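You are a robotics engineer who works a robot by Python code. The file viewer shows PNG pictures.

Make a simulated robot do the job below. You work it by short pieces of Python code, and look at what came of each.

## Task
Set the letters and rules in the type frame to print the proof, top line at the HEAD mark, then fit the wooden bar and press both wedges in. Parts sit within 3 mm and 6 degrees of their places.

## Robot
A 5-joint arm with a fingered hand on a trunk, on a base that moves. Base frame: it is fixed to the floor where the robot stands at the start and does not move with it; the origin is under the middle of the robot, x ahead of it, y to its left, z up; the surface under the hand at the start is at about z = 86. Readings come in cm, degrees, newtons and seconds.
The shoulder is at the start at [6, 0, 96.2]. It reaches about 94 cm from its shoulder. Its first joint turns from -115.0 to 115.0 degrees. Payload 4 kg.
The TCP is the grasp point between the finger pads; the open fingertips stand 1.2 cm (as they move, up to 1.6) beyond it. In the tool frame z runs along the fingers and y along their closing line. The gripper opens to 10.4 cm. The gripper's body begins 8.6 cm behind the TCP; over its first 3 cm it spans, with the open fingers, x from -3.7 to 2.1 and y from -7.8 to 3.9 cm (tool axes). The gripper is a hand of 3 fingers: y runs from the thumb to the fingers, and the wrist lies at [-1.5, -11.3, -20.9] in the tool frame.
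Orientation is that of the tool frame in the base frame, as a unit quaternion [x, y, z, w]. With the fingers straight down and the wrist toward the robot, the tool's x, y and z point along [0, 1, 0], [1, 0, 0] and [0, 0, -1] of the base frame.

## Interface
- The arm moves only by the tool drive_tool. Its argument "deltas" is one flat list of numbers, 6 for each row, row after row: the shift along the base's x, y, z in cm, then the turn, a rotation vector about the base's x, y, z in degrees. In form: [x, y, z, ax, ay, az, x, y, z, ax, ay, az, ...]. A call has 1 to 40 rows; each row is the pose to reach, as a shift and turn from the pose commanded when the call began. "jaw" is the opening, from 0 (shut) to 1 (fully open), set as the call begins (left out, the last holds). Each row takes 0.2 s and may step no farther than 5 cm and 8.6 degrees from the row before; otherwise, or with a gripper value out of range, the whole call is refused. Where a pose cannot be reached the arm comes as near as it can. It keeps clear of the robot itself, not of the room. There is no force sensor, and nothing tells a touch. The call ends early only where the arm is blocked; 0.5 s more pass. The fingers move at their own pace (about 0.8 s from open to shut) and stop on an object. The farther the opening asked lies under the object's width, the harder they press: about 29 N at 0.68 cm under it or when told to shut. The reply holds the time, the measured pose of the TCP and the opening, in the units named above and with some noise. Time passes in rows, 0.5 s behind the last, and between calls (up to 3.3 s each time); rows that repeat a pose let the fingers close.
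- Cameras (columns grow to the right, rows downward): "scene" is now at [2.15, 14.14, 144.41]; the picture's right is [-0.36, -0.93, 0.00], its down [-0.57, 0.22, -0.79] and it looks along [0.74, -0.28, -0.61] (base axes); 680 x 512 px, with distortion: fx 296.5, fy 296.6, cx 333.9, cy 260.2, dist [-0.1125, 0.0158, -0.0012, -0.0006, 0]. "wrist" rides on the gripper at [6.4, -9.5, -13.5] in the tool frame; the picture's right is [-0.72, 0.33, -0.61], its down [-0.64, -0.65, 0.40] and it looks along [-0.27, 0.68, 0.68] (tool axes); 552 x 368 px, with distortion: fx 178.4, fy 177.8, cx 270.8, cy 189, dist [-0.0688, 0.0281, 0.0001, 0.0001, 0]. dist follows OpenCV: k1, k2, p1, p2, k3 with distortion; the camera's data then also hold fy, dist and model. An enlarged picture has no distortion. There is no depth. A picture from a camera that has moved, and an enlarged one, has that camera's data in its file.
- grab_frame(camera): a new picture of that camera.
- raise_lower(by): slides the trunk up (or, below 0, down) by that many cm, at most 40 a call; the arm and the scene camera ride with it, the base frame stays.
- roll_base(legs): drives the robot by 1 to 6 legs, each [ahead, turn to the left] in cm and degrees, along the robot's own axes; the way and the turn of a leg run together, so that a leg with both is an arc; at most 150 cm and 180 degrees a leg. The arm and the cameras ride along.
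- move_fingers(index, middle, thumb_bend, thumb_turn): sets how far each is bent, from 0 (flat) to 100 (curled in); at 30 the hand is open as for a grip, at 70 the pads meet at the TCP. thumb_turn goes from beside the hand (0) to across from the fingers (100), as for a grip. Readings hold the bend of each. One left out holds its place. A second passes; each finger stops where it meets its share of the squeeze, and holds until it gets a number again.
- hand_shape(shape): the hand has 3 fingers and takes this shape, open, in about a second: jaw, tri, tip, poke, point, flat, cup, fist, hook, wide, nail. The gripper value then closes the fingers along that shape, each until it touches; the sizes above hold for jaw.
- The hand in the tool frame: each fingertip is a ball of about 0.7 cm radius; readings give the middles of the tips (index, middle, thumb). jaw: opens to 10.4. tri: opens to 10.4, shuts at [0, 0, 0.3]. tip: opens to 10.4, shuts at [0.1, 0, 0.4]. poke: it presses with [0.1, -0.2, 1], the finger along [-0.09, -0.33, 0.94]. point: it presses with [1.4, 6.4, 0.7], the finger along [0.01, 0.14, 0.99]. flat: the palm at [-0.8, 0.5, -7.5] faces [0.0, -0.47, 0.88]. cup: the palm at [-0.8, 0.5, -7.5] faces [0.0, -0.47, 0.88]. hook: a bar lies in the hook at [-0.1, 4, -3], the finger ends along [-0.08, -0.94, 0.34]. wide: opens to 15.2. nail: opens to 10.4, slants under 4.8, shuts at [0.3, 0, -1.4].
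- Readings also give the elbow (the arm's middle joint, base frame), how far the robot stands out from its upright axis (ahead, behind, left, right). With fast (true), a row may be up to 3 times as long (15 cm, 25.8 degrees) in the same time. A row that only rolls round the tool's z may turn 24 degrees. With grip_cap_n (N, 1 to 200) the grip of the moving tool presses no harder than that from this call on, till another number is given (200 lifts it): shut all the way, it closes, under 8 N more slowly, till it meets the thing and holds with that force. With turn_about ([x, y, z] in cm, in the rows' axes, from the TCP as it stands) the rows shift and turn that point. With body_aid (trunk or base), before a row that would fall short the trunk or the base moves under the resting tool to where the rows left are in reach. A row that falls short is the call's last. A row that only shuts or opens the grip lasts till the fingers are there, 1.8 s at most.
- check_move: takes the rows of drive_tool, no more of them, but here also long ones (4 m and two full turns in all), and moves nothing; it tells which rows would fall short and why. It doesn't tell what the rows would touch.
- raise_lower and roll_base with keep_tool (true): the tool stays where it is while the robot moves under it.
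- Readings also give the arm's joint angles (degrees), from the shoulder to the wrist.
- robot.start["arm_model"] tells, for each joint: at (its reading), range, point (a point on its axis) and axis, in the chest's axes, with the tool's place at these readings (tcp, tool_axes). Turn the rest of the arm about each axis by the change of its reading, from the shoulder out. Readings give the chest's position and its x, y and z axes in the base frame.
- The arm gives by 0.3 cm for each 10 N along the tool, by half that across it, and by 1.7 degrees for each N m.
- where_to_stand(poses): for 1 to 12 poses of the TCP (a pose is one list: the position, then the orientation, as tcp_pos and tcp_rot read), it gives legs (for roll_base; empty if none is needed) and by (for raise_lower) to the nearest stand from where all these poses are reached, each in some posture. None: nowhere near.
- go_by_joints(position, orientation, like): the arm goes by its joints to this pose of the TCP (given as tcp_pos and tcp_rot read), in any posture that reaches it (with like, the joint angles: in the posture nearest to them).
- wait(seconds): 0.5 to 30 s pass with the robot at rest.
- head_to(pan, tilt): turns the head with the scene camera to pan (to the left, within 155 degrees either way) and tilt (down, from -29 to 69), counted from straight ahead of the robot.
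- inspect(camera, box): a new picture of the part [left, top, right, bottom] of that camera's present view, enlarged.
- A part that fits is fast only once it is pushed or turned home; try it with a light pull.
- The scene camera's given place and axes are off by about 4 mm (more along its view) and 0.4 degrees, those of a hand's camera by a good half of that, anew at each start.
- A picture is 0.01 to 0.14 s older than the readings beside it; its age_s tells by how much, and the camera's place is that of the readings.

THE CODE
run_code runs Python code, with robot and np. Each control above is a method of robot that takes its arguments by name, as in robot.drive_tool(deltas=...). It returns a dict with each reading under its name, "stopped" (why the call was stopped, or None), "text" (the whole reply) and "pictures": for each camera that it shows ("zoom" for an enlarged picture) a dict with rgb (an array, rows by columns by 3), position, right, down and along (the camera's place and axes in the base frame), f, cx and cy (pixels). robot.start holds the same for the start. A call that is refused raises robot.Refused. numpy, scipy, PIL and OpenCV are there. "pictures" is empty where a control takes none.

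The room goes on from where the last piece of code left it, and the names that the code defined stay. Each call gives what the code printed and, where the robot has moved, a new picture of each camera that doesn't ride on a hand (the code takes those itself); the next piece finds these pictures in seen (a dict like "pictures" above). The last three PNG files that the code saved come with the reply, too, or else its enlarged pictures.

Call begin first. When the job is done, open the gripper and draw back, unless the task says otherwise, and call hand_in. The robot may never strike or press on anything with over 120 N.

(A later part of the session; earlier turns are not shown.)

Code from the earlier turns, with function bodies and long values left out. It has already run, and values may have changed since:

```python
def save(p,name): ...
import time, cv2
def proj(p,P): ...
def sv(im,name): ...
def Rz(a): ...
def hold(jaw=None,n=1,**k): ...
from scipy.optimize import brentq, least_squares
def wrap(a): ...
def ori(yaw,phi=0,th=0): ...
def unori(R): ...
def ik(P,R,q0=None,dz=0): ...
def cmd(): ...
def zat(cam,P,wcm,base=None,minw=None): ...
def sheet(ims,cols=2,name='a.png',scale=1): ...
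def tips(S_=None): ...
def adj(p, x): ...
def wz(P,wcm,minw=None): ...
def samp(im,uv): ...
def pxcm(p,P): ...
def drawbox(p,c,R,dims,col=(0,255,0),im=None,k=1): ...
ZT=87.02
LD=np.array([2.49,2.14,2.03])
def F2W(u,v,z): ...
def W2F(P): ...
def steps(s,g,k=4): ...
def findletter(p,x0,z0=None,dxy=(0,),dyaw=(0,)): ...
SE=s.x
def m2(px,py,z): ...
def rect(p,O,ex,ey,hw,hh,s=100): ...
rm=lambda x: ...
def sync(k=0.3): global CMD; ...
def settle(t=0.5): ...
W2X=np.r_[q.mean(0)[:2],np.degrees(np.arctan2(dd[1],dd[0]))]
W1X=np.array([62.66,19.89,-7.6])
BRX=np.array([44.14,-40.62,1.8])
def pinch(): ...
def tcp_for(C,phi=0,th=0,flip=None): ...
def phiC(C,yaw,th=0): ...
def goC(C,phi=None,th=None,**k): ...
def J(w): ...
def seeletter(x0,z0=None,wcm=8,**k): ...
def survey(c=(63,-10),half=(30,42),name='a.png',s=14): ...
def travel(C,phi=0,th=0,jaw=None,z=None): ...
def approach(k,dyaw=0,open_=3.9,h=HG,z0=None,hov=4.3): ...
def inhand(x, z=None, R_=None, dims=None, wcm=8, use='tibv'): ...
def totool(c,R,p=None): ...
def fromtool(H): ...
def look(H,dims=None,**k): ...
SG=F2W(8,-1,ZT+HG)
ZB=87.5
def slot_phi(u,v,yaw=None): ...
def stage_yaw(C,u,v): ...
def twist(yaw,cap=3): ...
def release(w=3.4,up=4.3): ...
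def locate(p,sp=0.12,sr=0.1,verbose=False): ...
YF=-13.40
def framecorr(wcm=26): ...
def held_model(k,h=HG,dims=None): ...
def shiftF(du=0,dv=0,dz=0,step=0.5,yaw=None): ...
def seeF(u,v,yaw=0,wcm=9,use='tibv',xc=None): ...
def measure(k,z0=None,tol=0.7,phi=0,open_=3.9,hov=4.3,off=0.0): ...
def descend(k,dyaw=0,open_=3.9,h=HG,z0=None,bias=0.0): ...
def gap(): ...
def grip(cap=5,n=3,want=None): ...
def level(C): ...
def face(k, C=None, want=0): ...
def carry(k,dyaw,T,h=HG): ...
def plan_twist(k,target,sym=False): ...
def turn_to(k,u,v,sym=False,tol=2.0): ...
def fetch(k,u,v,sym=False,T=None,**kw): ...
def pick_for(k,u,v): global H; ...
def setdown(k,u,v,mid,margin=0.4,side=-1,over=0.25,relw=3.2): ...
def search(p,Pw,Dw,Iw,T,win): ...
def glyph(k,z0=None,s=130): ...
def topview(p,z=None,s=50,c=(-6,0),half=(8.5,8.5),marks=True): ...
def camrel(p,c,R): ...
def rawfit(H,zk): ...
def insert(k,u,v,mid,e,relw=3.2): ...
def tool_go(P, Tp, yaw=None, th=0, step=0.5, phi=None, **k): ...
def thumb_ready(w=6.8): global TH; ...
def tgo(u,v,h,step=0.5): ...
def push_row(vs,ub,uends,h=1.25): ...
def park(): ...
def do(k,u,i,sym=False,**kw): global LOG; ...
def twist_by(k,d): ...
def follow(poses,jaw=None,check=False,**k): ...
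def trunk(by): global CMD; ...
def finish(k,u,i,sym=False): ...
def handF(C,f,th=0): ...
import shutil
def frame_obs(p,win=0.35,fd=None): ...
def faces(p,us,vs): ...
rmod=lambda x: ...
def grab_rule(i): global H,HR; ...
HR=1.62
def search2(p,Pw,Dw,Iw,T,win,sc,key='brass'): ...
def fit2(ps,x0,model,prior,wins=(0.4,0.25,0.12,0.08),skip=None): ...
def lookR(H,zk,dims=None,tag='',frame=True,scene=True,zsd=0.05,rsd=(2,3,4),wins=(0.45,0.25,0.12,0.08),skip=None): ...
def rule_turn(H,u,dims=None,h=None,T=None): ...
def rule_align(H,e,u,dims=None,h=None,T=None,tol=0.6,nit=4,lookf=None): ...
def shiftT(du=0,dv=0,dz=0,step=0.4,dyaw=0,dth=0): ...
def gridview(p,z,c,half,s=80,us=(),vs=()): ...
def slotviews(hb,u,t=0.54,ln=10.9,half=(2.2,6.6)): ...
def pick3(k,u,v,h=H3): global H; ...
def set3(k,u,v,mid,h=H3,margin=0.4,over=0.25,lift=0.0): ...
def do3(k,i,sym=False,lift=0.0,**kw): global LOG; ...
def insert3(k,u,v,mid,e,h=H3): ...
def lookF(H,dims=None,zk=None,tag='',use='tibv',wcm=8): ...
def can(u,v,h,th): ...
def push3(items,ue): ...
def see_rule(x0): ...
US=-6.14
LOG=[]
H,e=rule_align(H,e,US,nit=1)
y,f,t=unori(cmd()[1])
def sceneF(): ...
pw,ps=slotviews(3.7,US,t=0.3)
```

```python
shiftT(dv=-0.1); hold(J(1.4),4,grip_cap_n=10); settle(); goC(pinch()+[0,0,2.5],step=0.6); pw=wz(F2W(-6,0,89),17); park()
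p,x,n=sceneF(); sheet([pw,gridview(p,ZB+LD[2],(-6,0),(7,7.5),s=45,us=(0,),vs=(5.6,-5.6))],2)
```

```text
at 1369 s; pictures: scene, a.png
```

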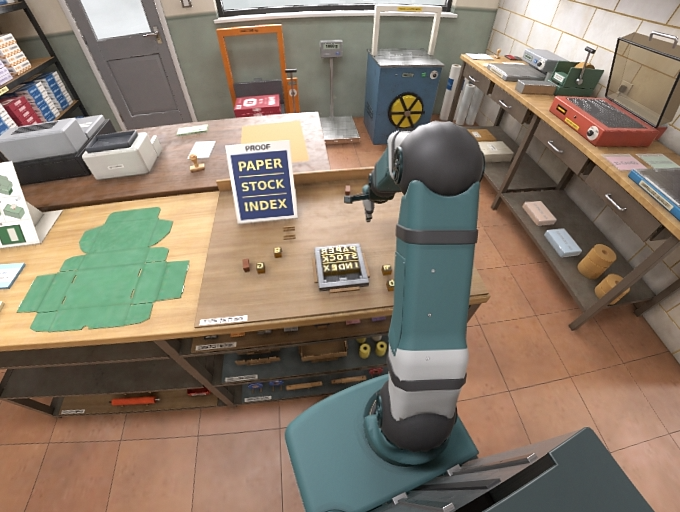

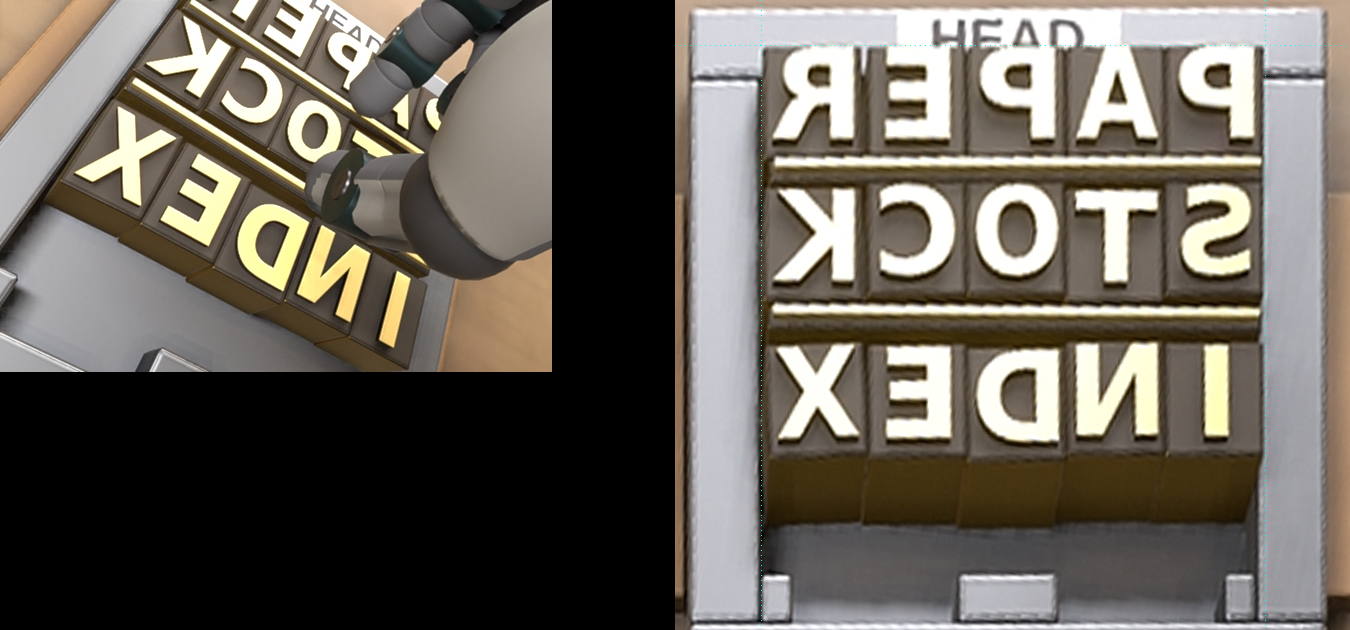

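```python
travel(F2W(-6,0,0)); thumb_ready()
push_row([-0.1,2.1,4.3,-2.3,-4.4],-10.3,[-9.4,-9.05],h=1.35); park()
p,x,n=sceneF(); sv(gridview(p,ZB+LD[2],(-6,0),(7,7.5),s=60,us=(0,-8.62),vs=(5.6,-5.6)),'a.png')
hold(J(0.3),2); travel(F2W(-3,-7,0),z=97); settle(); sync(); xc,n,_=framecorr(); print(xc,n,W2F(_['position']))
pw=adj(wz(F2W(-10.5,0,88.5),16),xc); sheet([gridview(pw,88.78,(-10.7,0),(3.5,7.5),s=70,us=(-11.2,-12.28)),gridview(pw,ZB,(-10.7,0),(3.5,7.5),s=70,us=(-8.62,-12.28))],1,'b.png')
```

```text
thumb [ 0.   -4.27  0.28]
[ 0.02  0.06 -0.03 -0.03  0.01  0.04] [50, 0, 32, 35] [-11.58   0.04 110.05]
at 1415 s; pictures: scene, a.png, b.png
```

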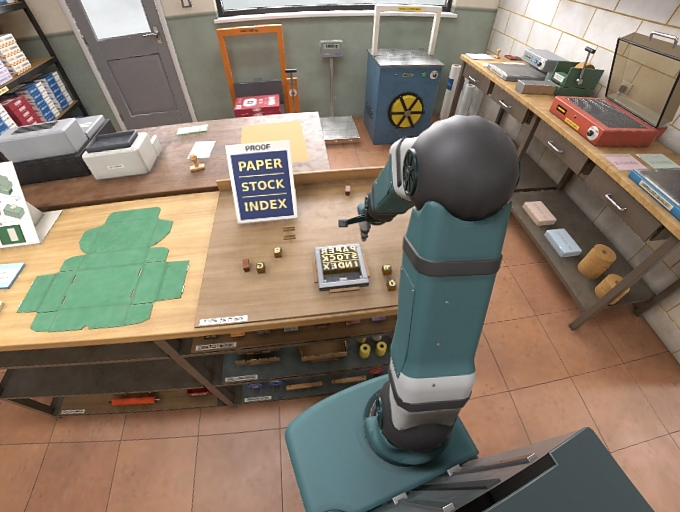

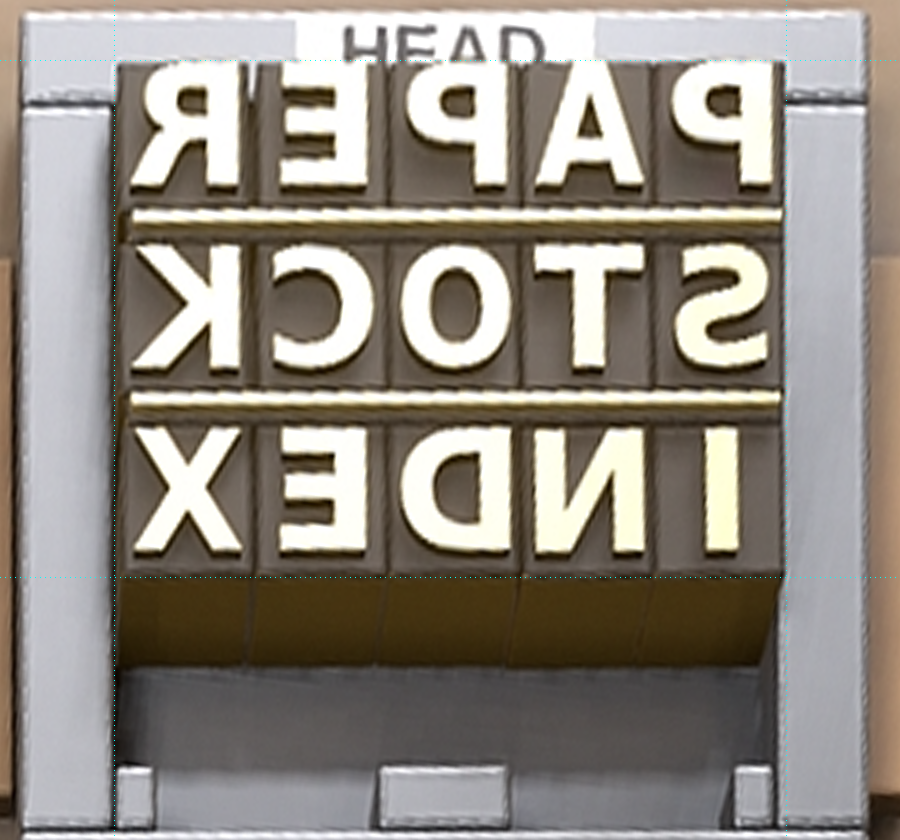

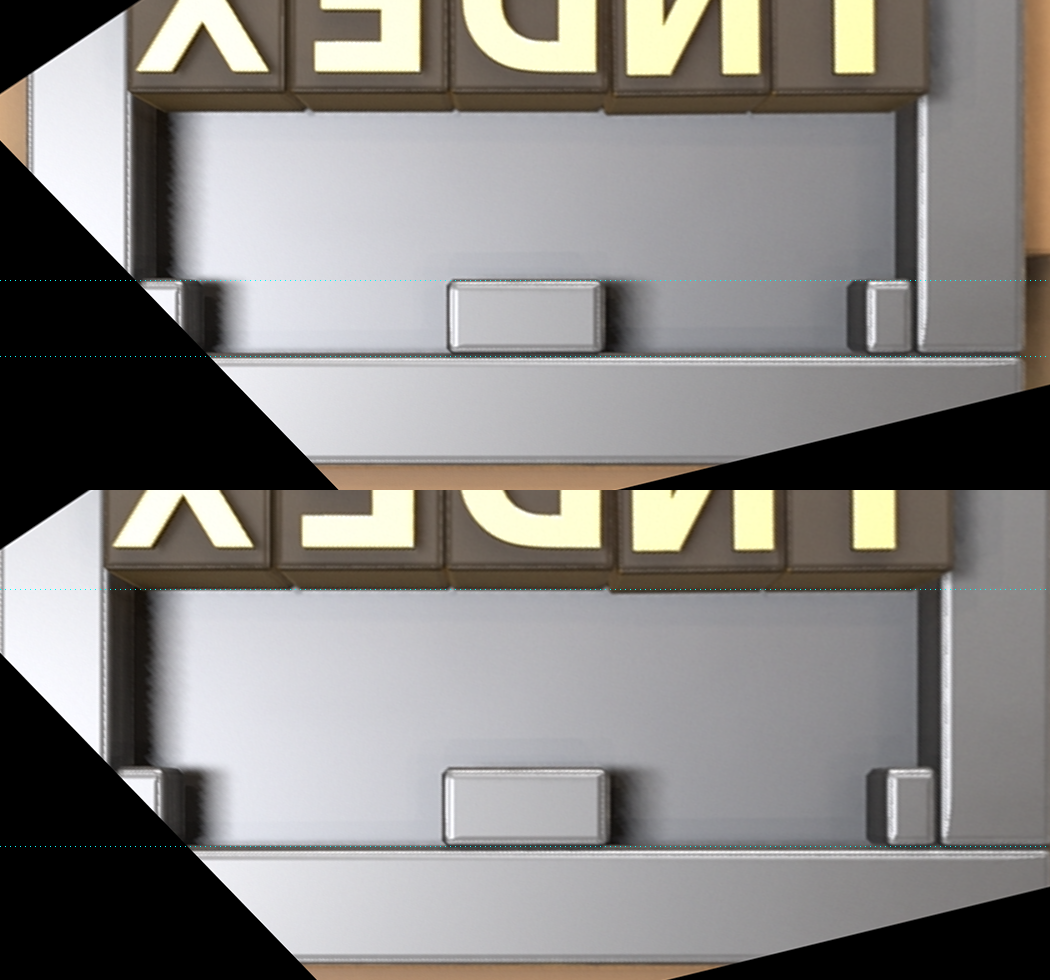

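```python
VB2=[]
c=np.r_[BRX[:2],88]
for off,f,t in (((4,-11.0,7),0,0),((-1.5,-4,7),-15,0),((-3,3.0,6),-25,0),((9,-8,7),10,0)):
    C=c+np.array(off); travel(C,f,t,z=C[2]); settle(); sync(); pb=wz(c,22); VB2.append(pb); print(pb['position']-c)
sheet(VB2,2)
```

```text
[ 2.91  0.21 20.17]
[-4.39  8.89 18.15]
[-8.54 16.28 15.62]
[ 7.76  1.93 21.14]
at 1427 s; pictures: scene, a.png
```

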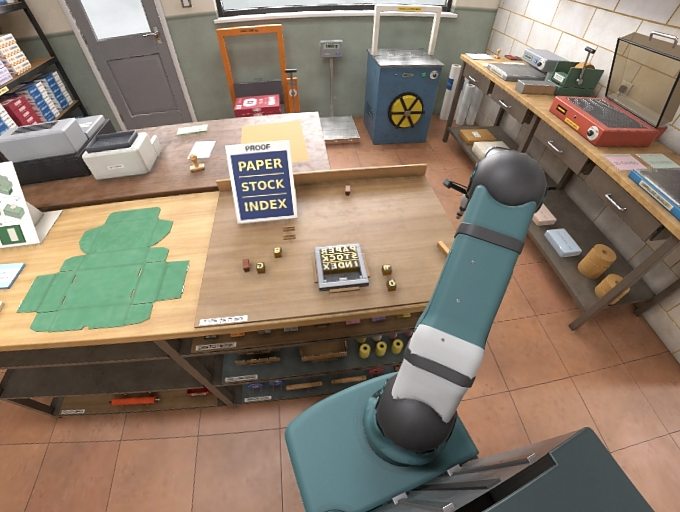

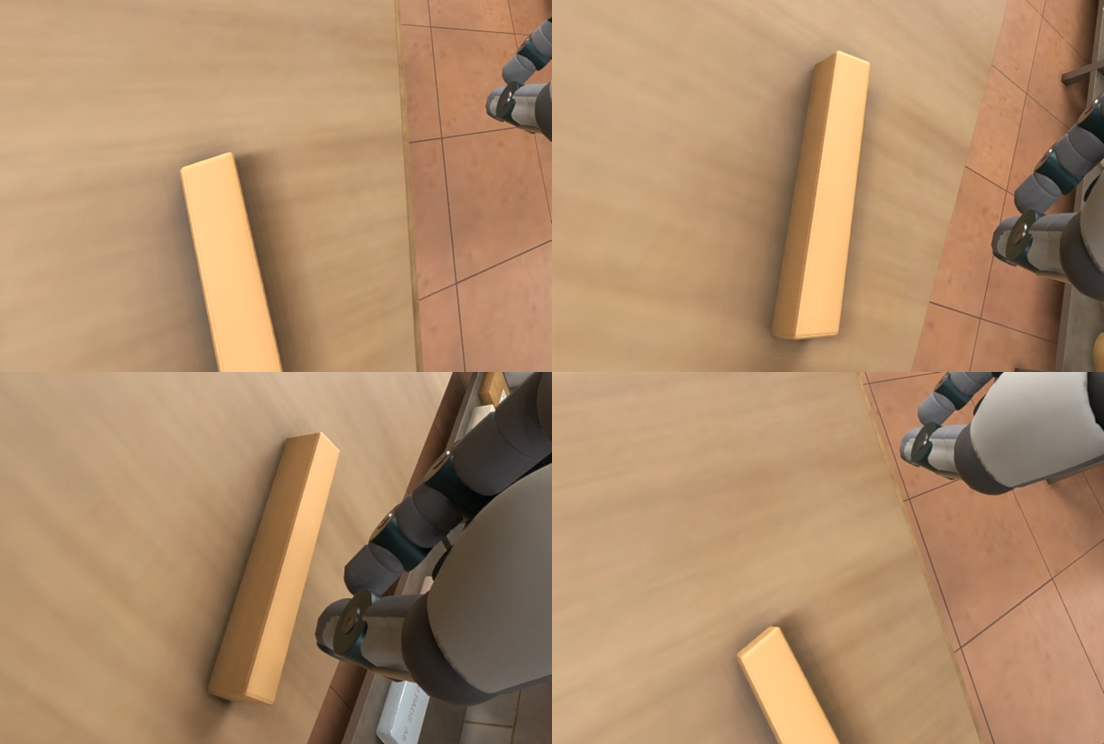

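```python
ay=Rz(BRX[2]).apply([0,1,0]); ax_=Rz(BRX[2]).apply([1,0,0])
top=rect(VB2[0],np.r_[BRX[:2],88.95]+ax_*4.5,-ay,ax_,2,2)
side=rect(VB2[2],np.r_[BRX[:2],88.0]+ay*0.78+ax_*4.5,ax_,[0,0,1],2,2)
side2=rect(VB2[1],np.r_[BRX[:2],88.0]+ay*0.78+ax_*4.5,ax_,[0,0,1],2,2)
sheet([top,side,side2],3)
for nm,im,axx in (('top',top[250:380],0),('side',side[:,20:200],1),('side2',side2[:,20:200],1)):
    g=im.astype(float).mean(axx).mean(-1); print(nm,steps(np.arange(400)/100,g,5))
```

```text
top [(1.15, 12.1), (1.24, -1.1), (1.28, 1.2), (2.56, -1.3), (2.71, -12.9)]
side [(1.03, -8.5), (1.19, -1.9), (2.84, -2.3), (2.95, 0.9), (3.1, 1.0)]
side2 [(1.11, -0.5), (1.23, 0.8), (1.41, -5.5), (1.64, -1.0), (3.28, -0.8)]
at 1427 s; pictures: a.png
```

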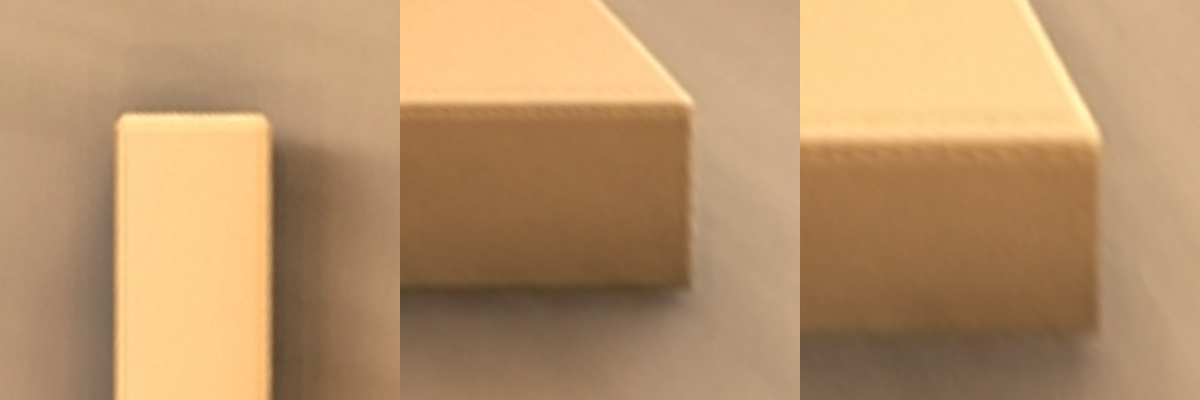

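```python
BD=np.array([1.50,10.85,1.87]); WD=np.array([1.70,3.46,2.1])
def topfit(p,x0,dims,z,wins=(0.5,0.25,0.12),psd=(0.5,10)):
    x=np.array(x0,float); d,w=dims[:2]; U=[];D=[];O=[]
    for s in (1,-1):
        for t in np.linspace(-.46,.46,int(10+2.5*w)): U.append((s*d/2,t*w,0));D.append((0,1,0));O.append((s,0,0))
        for t in np.linspace(-.38,.38,12): U.append((t*d,s*w/2,0));D.append((1,0,0));O.append((0,s,0))
    U,D,O=map(np.array,(U,D,O)); W=lambda x,U:np.r_[x[:2],z]+Rz(x[2]).apply(U); im=cv2.GaussianBlur(p['rgb'].astype(np.float32),(0,0),0.8)
    for wn in wins:
        Pw=W(x,U); uv=proj(p,Pw); t=proj(p,W(x,U+0.01*D))-uv; t/=np.linalg.norm(t,axis=1,keepdims=True); nr=np.c_[-t[:,1],t[:,0]]; nr*=np.sign(((proj(p,W(x,U+0.01*O))-uv)*nr).sum(1))[:,None]
        sc=pxcm(p,Pw.mean(0)); win=np.ceil(max(2,wn*sc)); s=np.arange(-win-1,win+1.01,0.5); G=uv[:,None]+s[None,:,None]*nr[:,None]
        F=sum(samp(im,G+k*t[:,None]) for k in (-1.5,0,1.5))/3
        cin=np.median(samp(im,proj(p,W(x,U*[0.4,0.8,0]))[samp(im,proj(p,W(x,U*[0.4,0.8,0])))@[1,0,-1]>35]),0)
        dist=np.linalg.norm((F-cin)*[1,1.5,1],axis=2); g=dist[:,2:]-dist[:,:-2]; s=s[1:-1]
        inside=np.linalg.norm((samp(im,G[:,1:-1]-4*nr[:,None])-cin)*[1,1.5,1],axis=2)<45
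        scv=np.where(inside,np.minimum(g,20)+0.1*g,0)*np.exp(-0.5*(s/(1.3*win))**2); i=np.clip(scv.argmax(1),1,len(s)-2); k=np.arange(len(U))
        e=uv+s[i][:,None]*nr; H_,W_=im.shape[:2]; ok=(scv[k,i]>4)&(uv[:,0]>4)&(uv[:,0]<W_-5)&(uv[:,1]>4)&(uv[:,1]<H_-5)
        if ok.sum()<8: return x,0.0
        res=lambda x:((proj(p,W(x,U[ok]))-e[ok])*nr[ok]).sum(1)/sc/0.04; wgt=1.0
        for it in range(4):
            x=least_squares(lambda x:np.r_[res(x)*wgt,(x[:2]-np.array(x0[:2]))/psd[0],(x[2]-x0[2])/psd[1]],x).x; r=res(x); wgt=1/np.sqrt(1+(r/max(1,wn/0.12))**2)
    return x,float((np.abs(r)<2).sum()/len(U))
def see_part(x0,dims,z0=None,wcm=None,xc=None,**k):
    z=(ZT if z0 is None else z0)+dims[2]; p=wz([x0[0],x0[1],z-0.7],(17 if dims[1]>6 else 9) if wcm is None else wcm)
    if xc is not None: p=adj(p,xc)
    x,q=topfit(p,x0,dims,z,**k); return x,q,drawbox(p,np.r_[x[:2],z],Rz(x[2]),dims)
PT={'bar':np.array([BRX[0],BRX[1],BRX[2]-90]),'W1':np.array([W1X[0],W1X[1],W1X[2]+90]),'W2':np.array([W2X[0],W2X[1],W2X[2]+90])}
LOG=[]; HB=1.3
x=PT['bar']; C=np.r_[x[:2],ZT+HB]; travel(C+[0,0,0],-5,0,jaw=J(3.2)); goC(C+[1,0,7],-5); settle(); sync()
x1,q,im=see_part(x,BD); LOG.append(im); print(x1,q); assert q>0.4 and np.linalg.norm(x1[:2]-x[:2])<0.6
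PT['bar']=x=x1; C=np.r_[x[:2],ZT+HB]; f=phiC(C,x[2]); goC(C+[0,0,3.5],f); goC(C+[0,0,1.5],f,step=1); goC(C,f,step=0.6)
x2,q,im=see_part(x,BD); LOG.append(im); print(x2-x,q,f); sheet(LOG,2)
```

```text
[ 44.23 -40.49 -88.25] 0.7857142857142857
[-0.27  0.02  0.08] 0.5612244897959183 35.53653664179124
at 1434 s; pictures: scene, a.png
```

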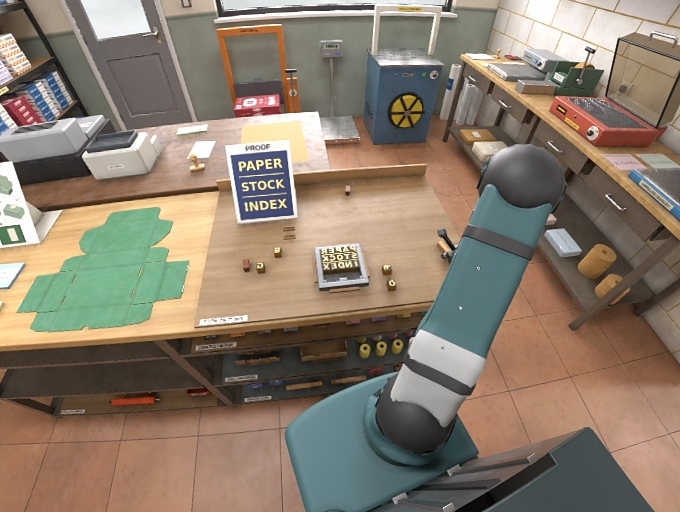

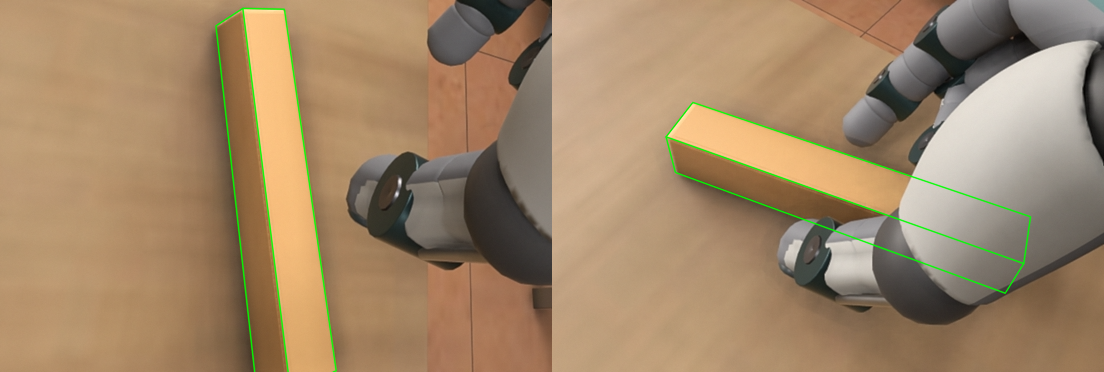

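```python
def carryP(k,T,h,mingap):
    y0=unori(cmd()[1])[0]; goC(pinch()+[0,0,1.6],step=0.6); f=unori(cmd()[1])[1]; LOG.append(wz(pinch(),16)['rgb'])
    if gap()<mingap: raise RuntimeError('lost')
    travel(T,f); goC(np.r_[T[:2],ZT+h+1.0],step=1.5); sync(); goC(np.r_[T[:2],ZT+h+0.0],step=0.4)
    PT[k]=np.r_[T[:2],wrap(PT[k][2]+unori(cmd()[1])[0]-y0)]
    if gap()<mingap: raise RuntimeError('lost')
def measureP(k,dims,open_=3.2,tol=0.9,phi=-3):
    x=PT[k]; C=np.r_[x[:2],ZT+7]; goC(C,phi,0,jaw=J(open_),astep=6); settle(); sync()
    best=max((see_part(x+[0,0,d],dims) for d in (0,6,-6)),key=lambda r:r[1]); x1,q,im=best; LOG.append(im); print(k,'at',x1,round(q,2))
    if q<0.4 or np.linalg.norm(x1[:2]-x[:2])>tol: sheet(LOG[-2:]); raise RuntimeError('part?')
    PT[k]=x1; return x1
def descendP(k,dims,h,dyaw=0,open_=3.2,th=0):
    x=PT[k]; C=np.r_[x[:2],ZT+h]; f=phiC(C,x[2]+dyaw,th); goC(C+[0,0,3.3],f,th,jaw=J(open_),astep=6); goC(C+[0,0,1.5],step=1); goC(C,step=0.6)
    x2,q,im=see_part(x,dims); LOG.append(im); print('  down',x2-x,round(q,2),'phi',round(f,1))
    if q<0.2 or np.linalg.norm(x2[:2]-x[:2])>0.5: sheet(LOG[-2:]); raise RuntimeError('moved')
UBAR=-9.95
LOG=[]; grip(5,want=1.57); carryP('bar',SG,HB,0.8)
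d=float(wrap(stage_yaw(SG,UBAR,0)-PT['bar'][2])); print('turn',d); twist(unori(cmd()[1])[0]+d+1,cap=5); PT['bar'][2]+=d
LOG.append(wz(pinch(),16)['rgb']); release(3.0,3.0); measureP('bar',BD); print(stage_yaw(np.r_[PT['bar'][:2],ZT+HB],UBAR,0)); sheet(LOG,3,scale=0.8)
```

```text
grip gap 1.48
turn 36.662833076893406
bar at [ 65.8  -11.24 -17.74] 0.65
-15.341931335239195
at 1451 s; pictures: scene, a.png
```

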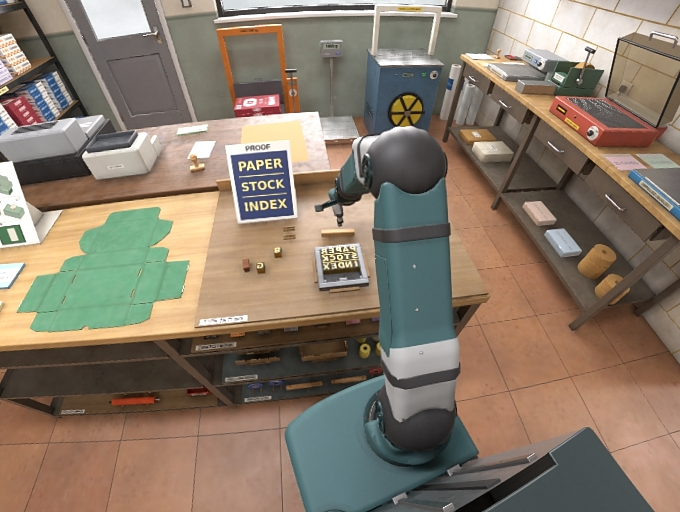

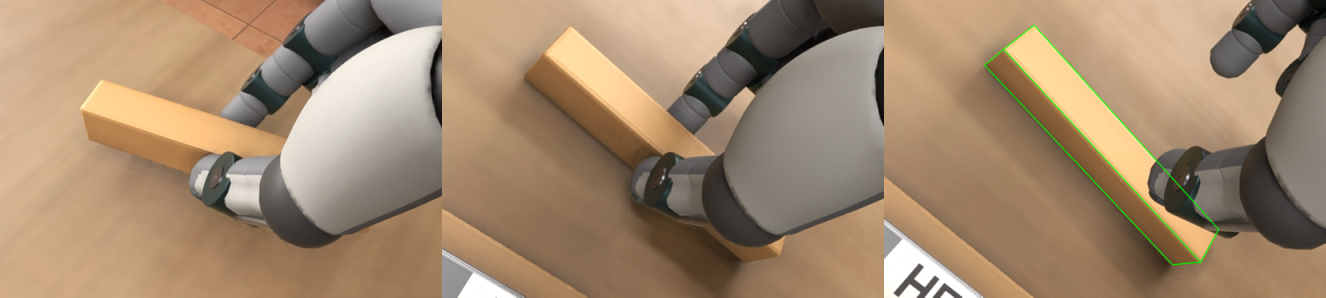

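```python
UBAR=-9.82; HB2=1.5; LOG=[]
descendP('bar',BD,HB2); grip(5,want=1.57); C=pinch(); y0=unori(cmd()[1])[0]
d=float(wrap(stage_yaw(C,UBAR,0)-PT['bar'][2])); twist(y0+d,cap=5); PT['bar'][2]+=d
goC(pinch()+[0,0,1.6],step=0.5); settle()
x,q,im=see_part(PT['bar'],BD,z0=ZT+1.6); print('lifted',x-PT['bar'],q,gap()); LOG.append(im)
f=unori(cmd()[1])[1]; travel(F2W(UBAR+0.2,0,0),f); goC(F2W(UBAR+0.2,0,ZB+HB2+2.6),step=1); settle(); sync()
def seeFP(u,v,hb,dims,yaw=0,wcm=None):
    xc,n,_=framecorr(); P=F2W(u,v,0); x,q,im=see_part(np.array([P[0],P[1],YF+yaw]),dims,z0=ZB+hb,xc=xc,psd=(0.4,3),wcm=wcm); r=np.r_[W2F([*x[:2],0])[:2],x[2]-YF]; print('  part uv,yaw',r,round(q,2),'cam',xc[:3],n,'pinch',W2F(pinch())); return r,q,im
r,q,im=seeFP(UBAR,0,2.6,BD); LOG.append(im); sheet(LOG,3,'b.png',scale=0.8)
pw,ps=slotviews(2.6+1.87,UBAR,t=1.55,half=(2.6,6.6))
```

```text
down [-0.15  0.08  0.59] 0.39 phi 4.0
  grip gap 1.16
lifted [-0.13 -0.06  1.82] 0.3877551020408163 1.1600000000000001
  part uv,yaw [-9.7   0.08  0.93] 0.45 cam [-0.08  0.05  0.  ] [32, 0, 48, 0] pinch [-9.62  0.01 91.6 ]
at 1462 s; pictures: scene, b.png, a.png
```

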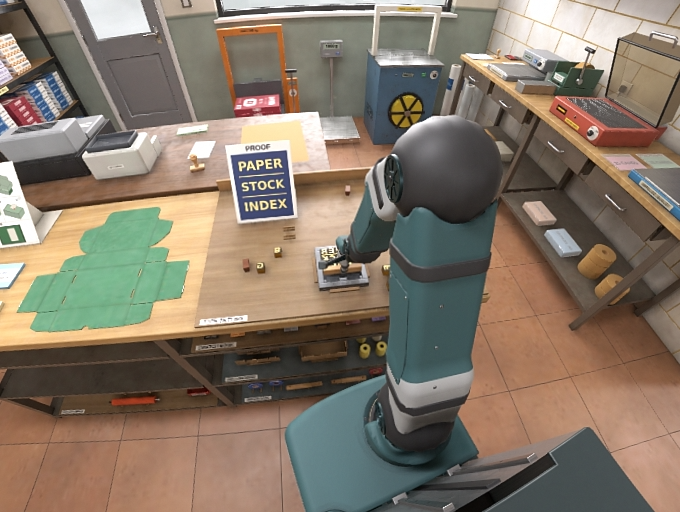

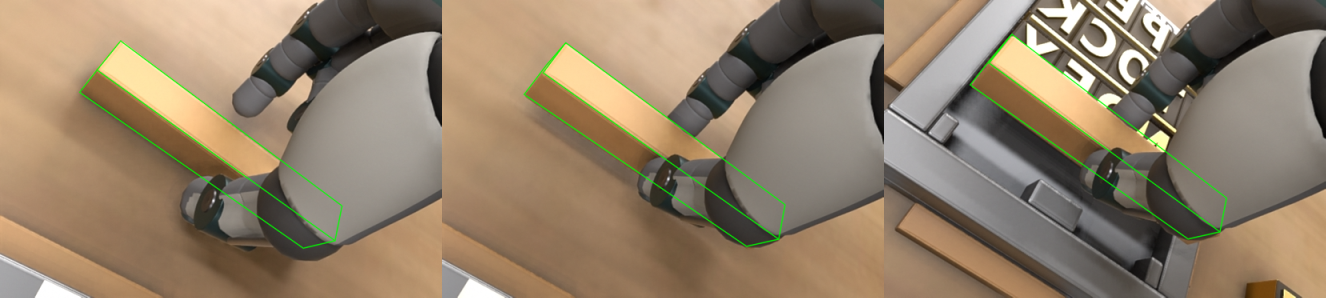

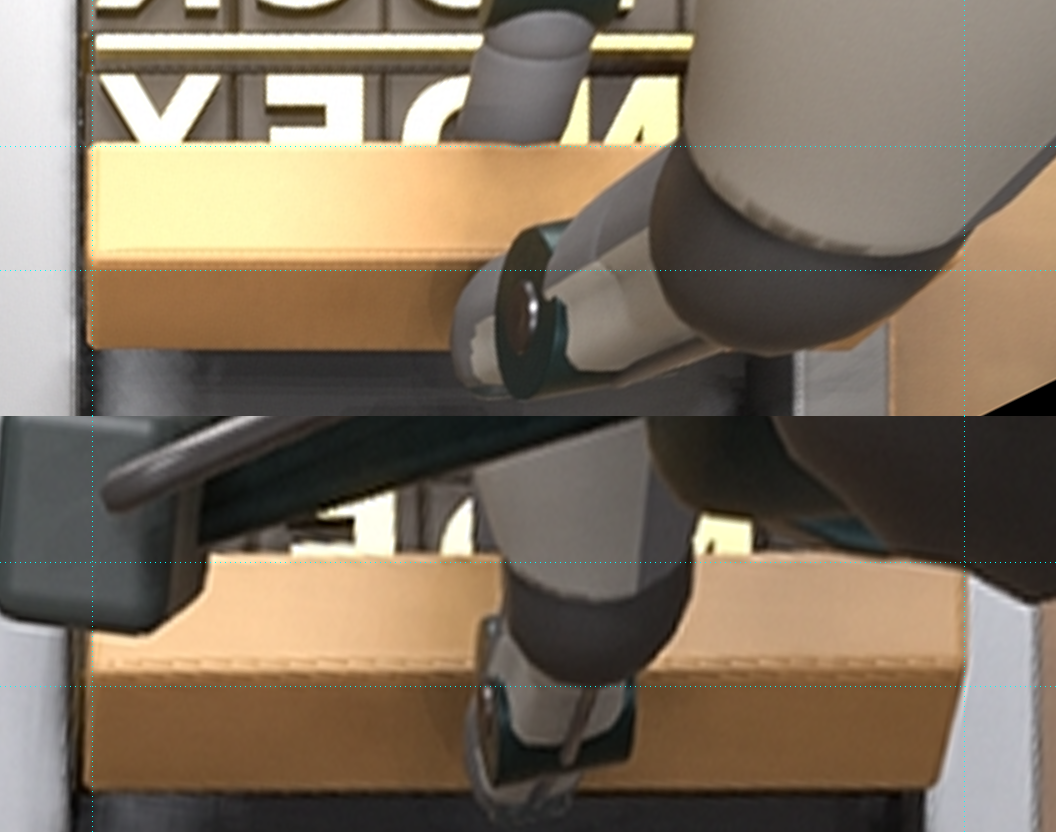

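```python
shiftT(du=-0.06,dv=-0.02,dz=-0.1); shiftT(dz=ZB+3.0-pinch()[2],step=0.25); settle(); print([W2F(t) for t in tips()],gap())
r,q,im=seeFP(UBAR,0,1.5,BD); pw,ps=slotviews(1.5+1.87,UBAR,t=1.55,half=(2.6,6.6)); shutil.copy('a.png','b.png')
print(r)
```

```text
[array([-8.4 ,  0.05, 90.69]), array([-9.97, -1.27, 96.71]), array([-11.08,  -0.05,  90.77])] 1.2799999999999998
  part uv,yaw [-9.8   0.05  1.42] 0.4 cam [-0.14  0.13  0.05] [32, 0, 49, 0] pinch [-9.68 -0.01 90.5 ]
[-9.8   0.05  1.42]
at 1465 s; pictures: scene, a.png, b.png
```

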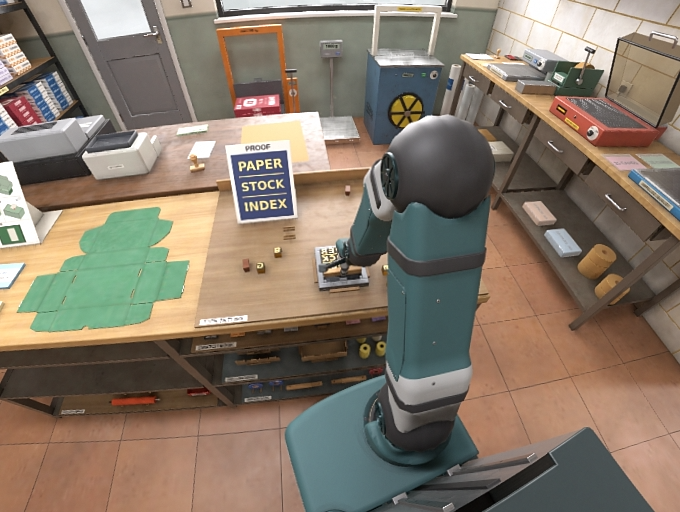

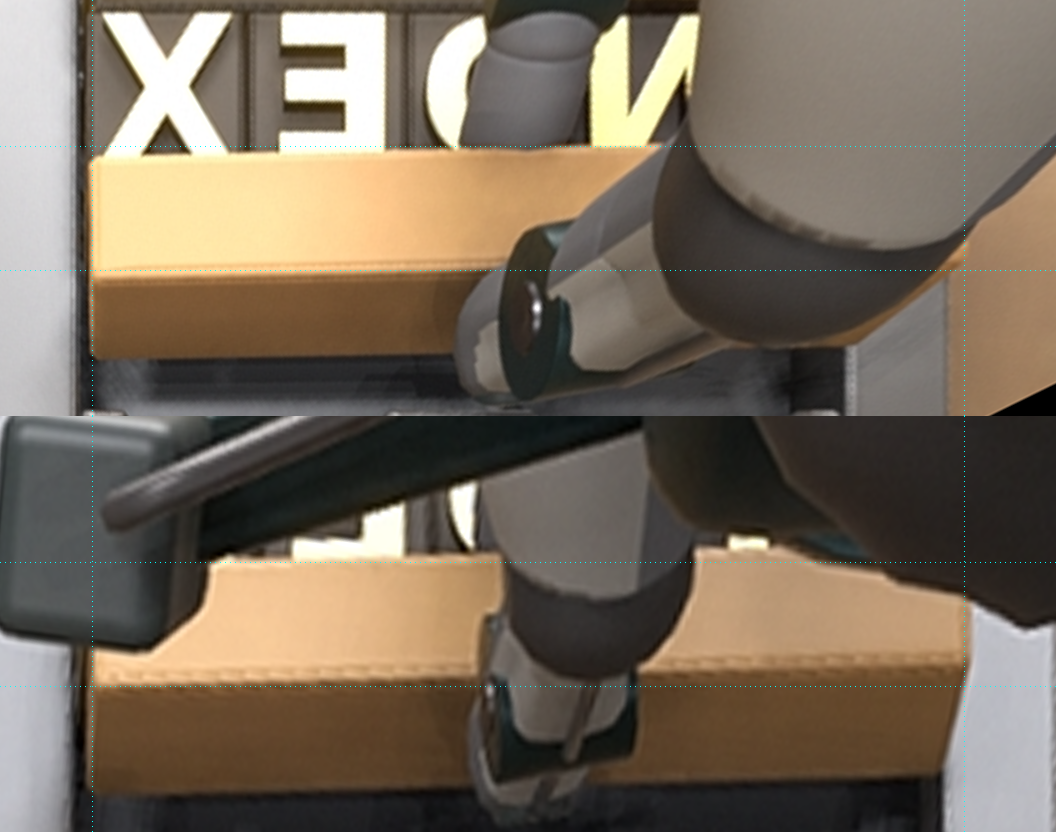

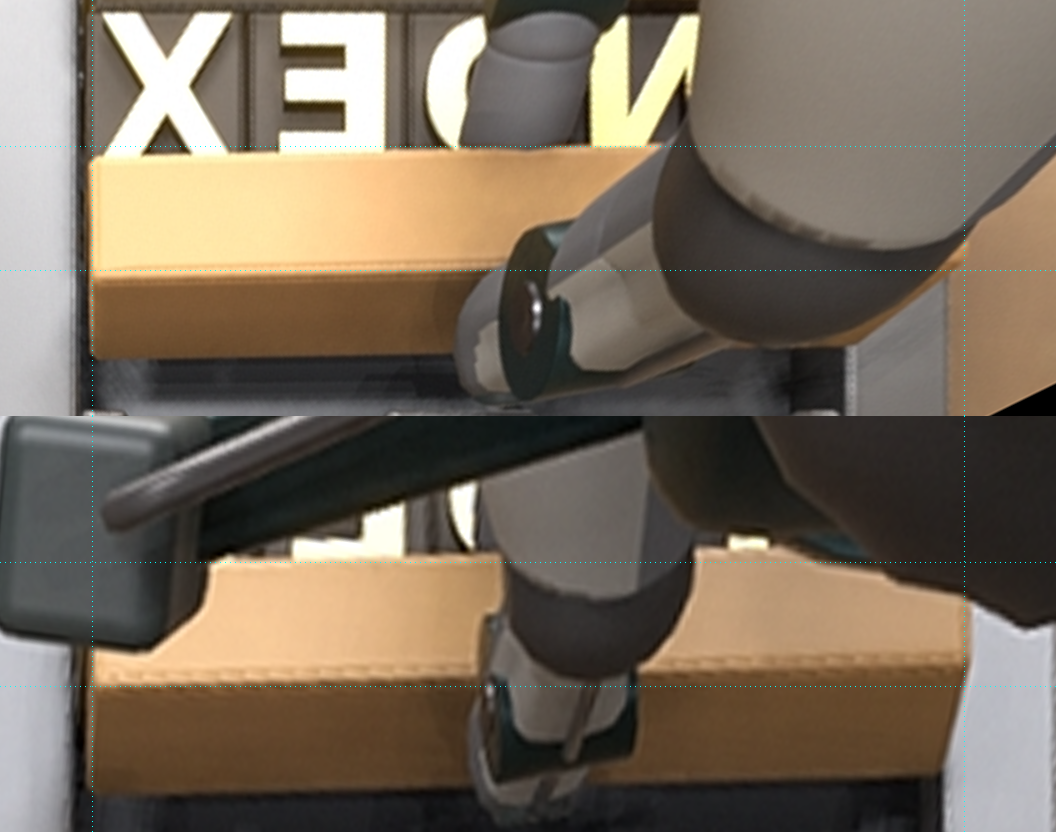

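```python
shiftT(dz=-0.12); hold(J(2.3),4,grip_cap_n=10); settle(); goC(pinch()+[0,0,2.5],step=0.6); pw=wz(F2W(-9.5,0,89),17); park()
p,x,n=sceneF(); sheet([pw,gridview(p,ZB+1.87,(-6.5,0),(7,7.5),s=45,us=(-9.05,-10.6),vs=(5.6,-5.6))],2)
```

```text
at 1472 s; pictures: scene, a.png
```

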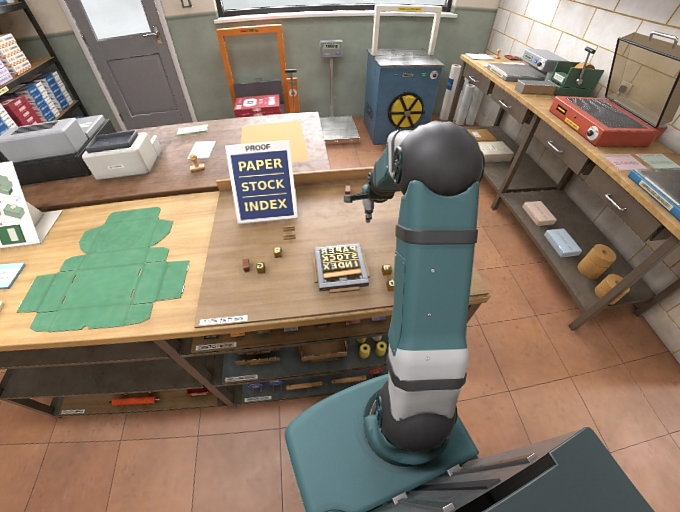

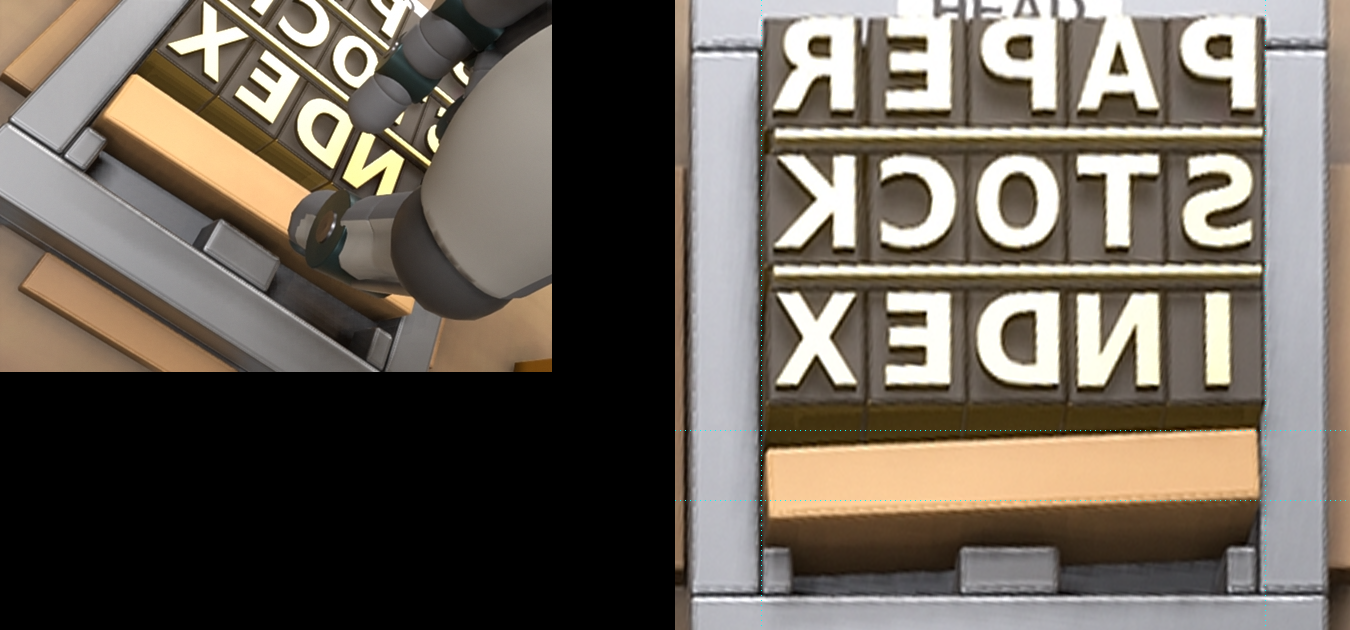

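```python
travel(F2W(-7,-2,0)); thumb_ready()
def pushP(v,ub,ue,h=1.5):
    tgo(ub,v,3.2,step=1.2); settle(); sync(0.2); tgo(ub,v,3.2); tgo(ub,v,h+0.15,step=0.4); tgo(ub+0.2,v,h,step=0.2); tgo(ue,v,h-0.1,step=0.15); tgo(ue-0.35,v,h,step=0.2); tgo(ue-0.4,v,3.2,step=0.6)
tgo(-11.5,-2,5,step=1.5)
pushP(-1.95,-11.52,-10.9); pushP(2.3,-11.55,-10.72); pushP(-2.3,-11.35,-10.7); park()
p,x,n=sceneF(); sv(gridview(p,ZB+1.87,(-7,0),(7,7.5),s=55,us=(-8.62,-10.2),vs=(5.6,-5.6)),'a.png')
```

```text
thumb [ 0.   -4.23  0.35]
at 1500 s; pictures: scene, a.png
```

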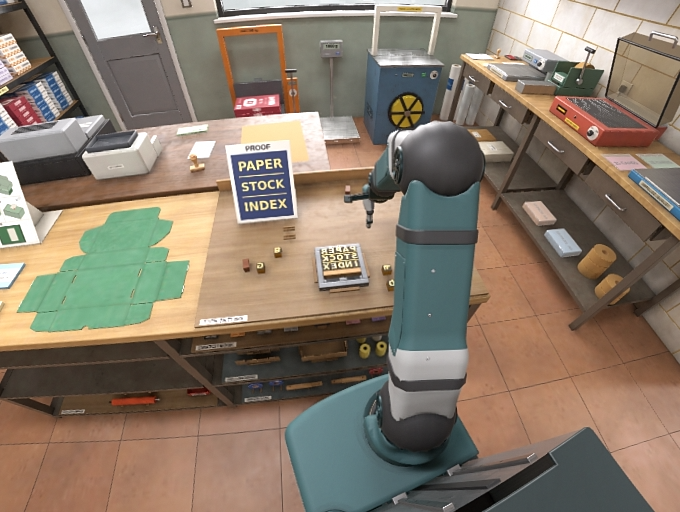

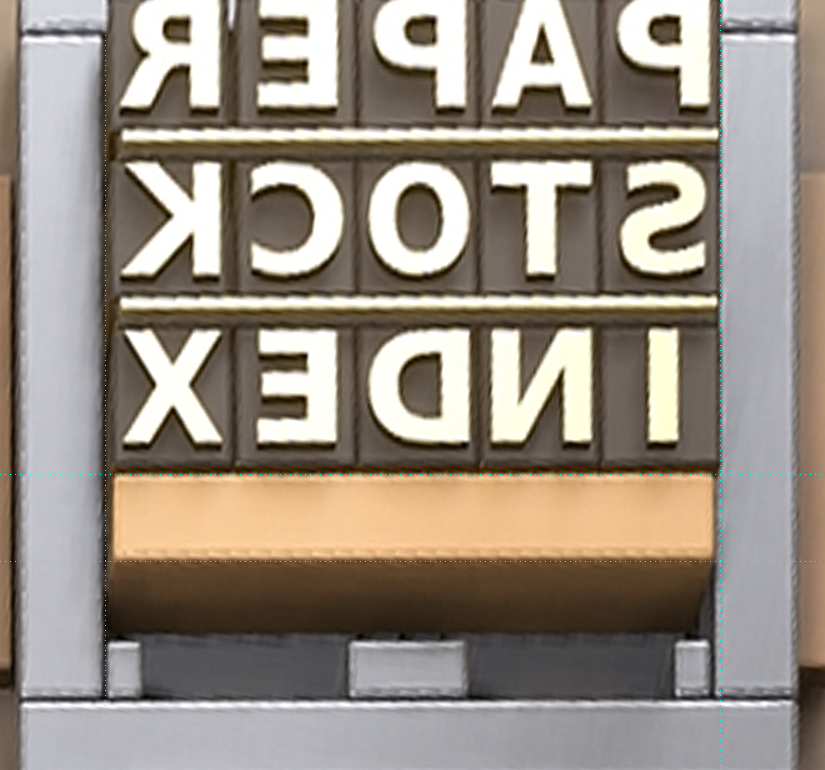

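```python
x=PT['W2']
for th in (-7,-8,-9,-10):
    C=np.r_[x[:2],ZT+1.42]; f=phiC(C,x[2]-90,th); P,y=tcp_for(C,f,th); print(th,round(f,1),ik(P,ori(y,f,th)),ik(P+[0,0,4],ori(y,f,th))[0][3])
LOG=[]; HW=1.55; x=PT['W1']
travel(np.r_[x[:2],0],-3,0,jaw=J(4.9)); measureP('W1',WD,open_=4.9); descendP('W1',WD,HW,dyaw=-90,open_=4.9); grip(5,want=3.5)
carryP('W1',SG,HW,2.6); LOG.append(wz(pinch(),9)['rgb']); sheet(LOG,2,scale=0.8); print(PT['W1'],unori(cmd()[1]))
```

```text
-7 7.2 (array([17.63, 75.51,  0.  , 33.8 ,  0.  , 26.21, 10.37]), np.float64(0.0001805413283371123), True) 34.473389118300666
-8 7.5 (array([17.64, 74.33,  0.  , 36.56,  0.  , 23.62, 10.54]), np.float64(0.00018041666420506294), True) 37.27563072461041
-9 7.8 (array([17.64, 73.33,  0.  , 38.99,  0.  , 21.17, 10.72]), np.float64(0.00018039558674426426), True) 39.7613638689174
-10 8.0 (array([17.65, 72.45,  0.  , 41.19,  0.  , 18.83, 10.91]), np.float64(0.0001804846880715628), True) 42.00870513490316
W1 at [62.68 19.79 83.4 ] 1.0
  down [0.03 0.07 0.21] 0.98 phi 18.5
  grip gap 3.27
[ 65.82 -11.14  53.7 ] (np.float64(-36.301920464453275), np.float64(18.479301265255277), np.float64(-0.0554224018742145))
at 1518 s; pictures: scene, a.png
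```

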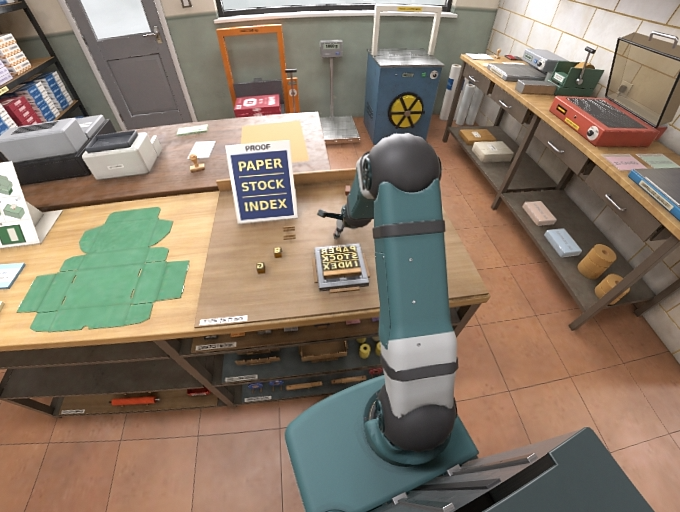

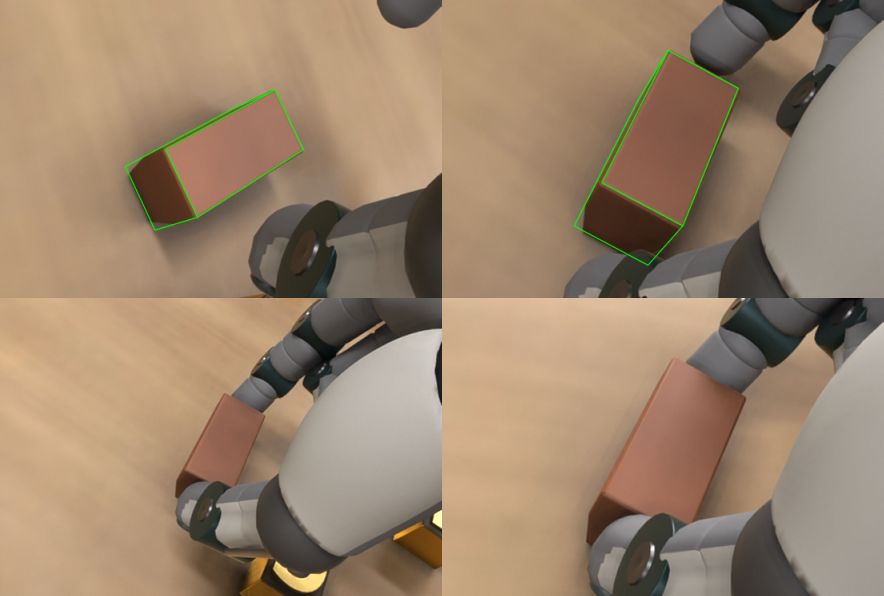

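```python
def psiP(k): x=PT[k]; return float(wrap(x[2]-level(np.r_[x[:2],ZT+1.5])))
def twistP(k,d,cap=2.5):
    twist(unori(cmd()[1])[0]+d,cap=cap); PT[k][2]+=d
LOG=[]; twistP('W1',-9); LOG.append(wz(pinch(),9)['rgb']); release(4.6,3.0); measureP('W1',WD,open_=4.9); print(psiP('W1'))
descendP('W1',WD,HW,dyaw=-90,open_=4.9); grip(3,want=3.5); twistP('W1',-8.5); LOG.append(wz(pinch(),9)['rgb']); release(4.6,3.0); measureP('W1',WD); print(psiP('W1')); sheet(LOG,3,scale=0.7)
```

```text
W1 at [ 65.84 -10.9   44.4 ] 1.0
56.16357666449096
  down [ 0.01  0.01 -1.19] 0.88 phi 27.9
  grip gap 3.36
W1 at [ 65.9  -10.85  35.07] 0.98
46.78609734182851
at 1539 s; pictures: scene, a.png
```

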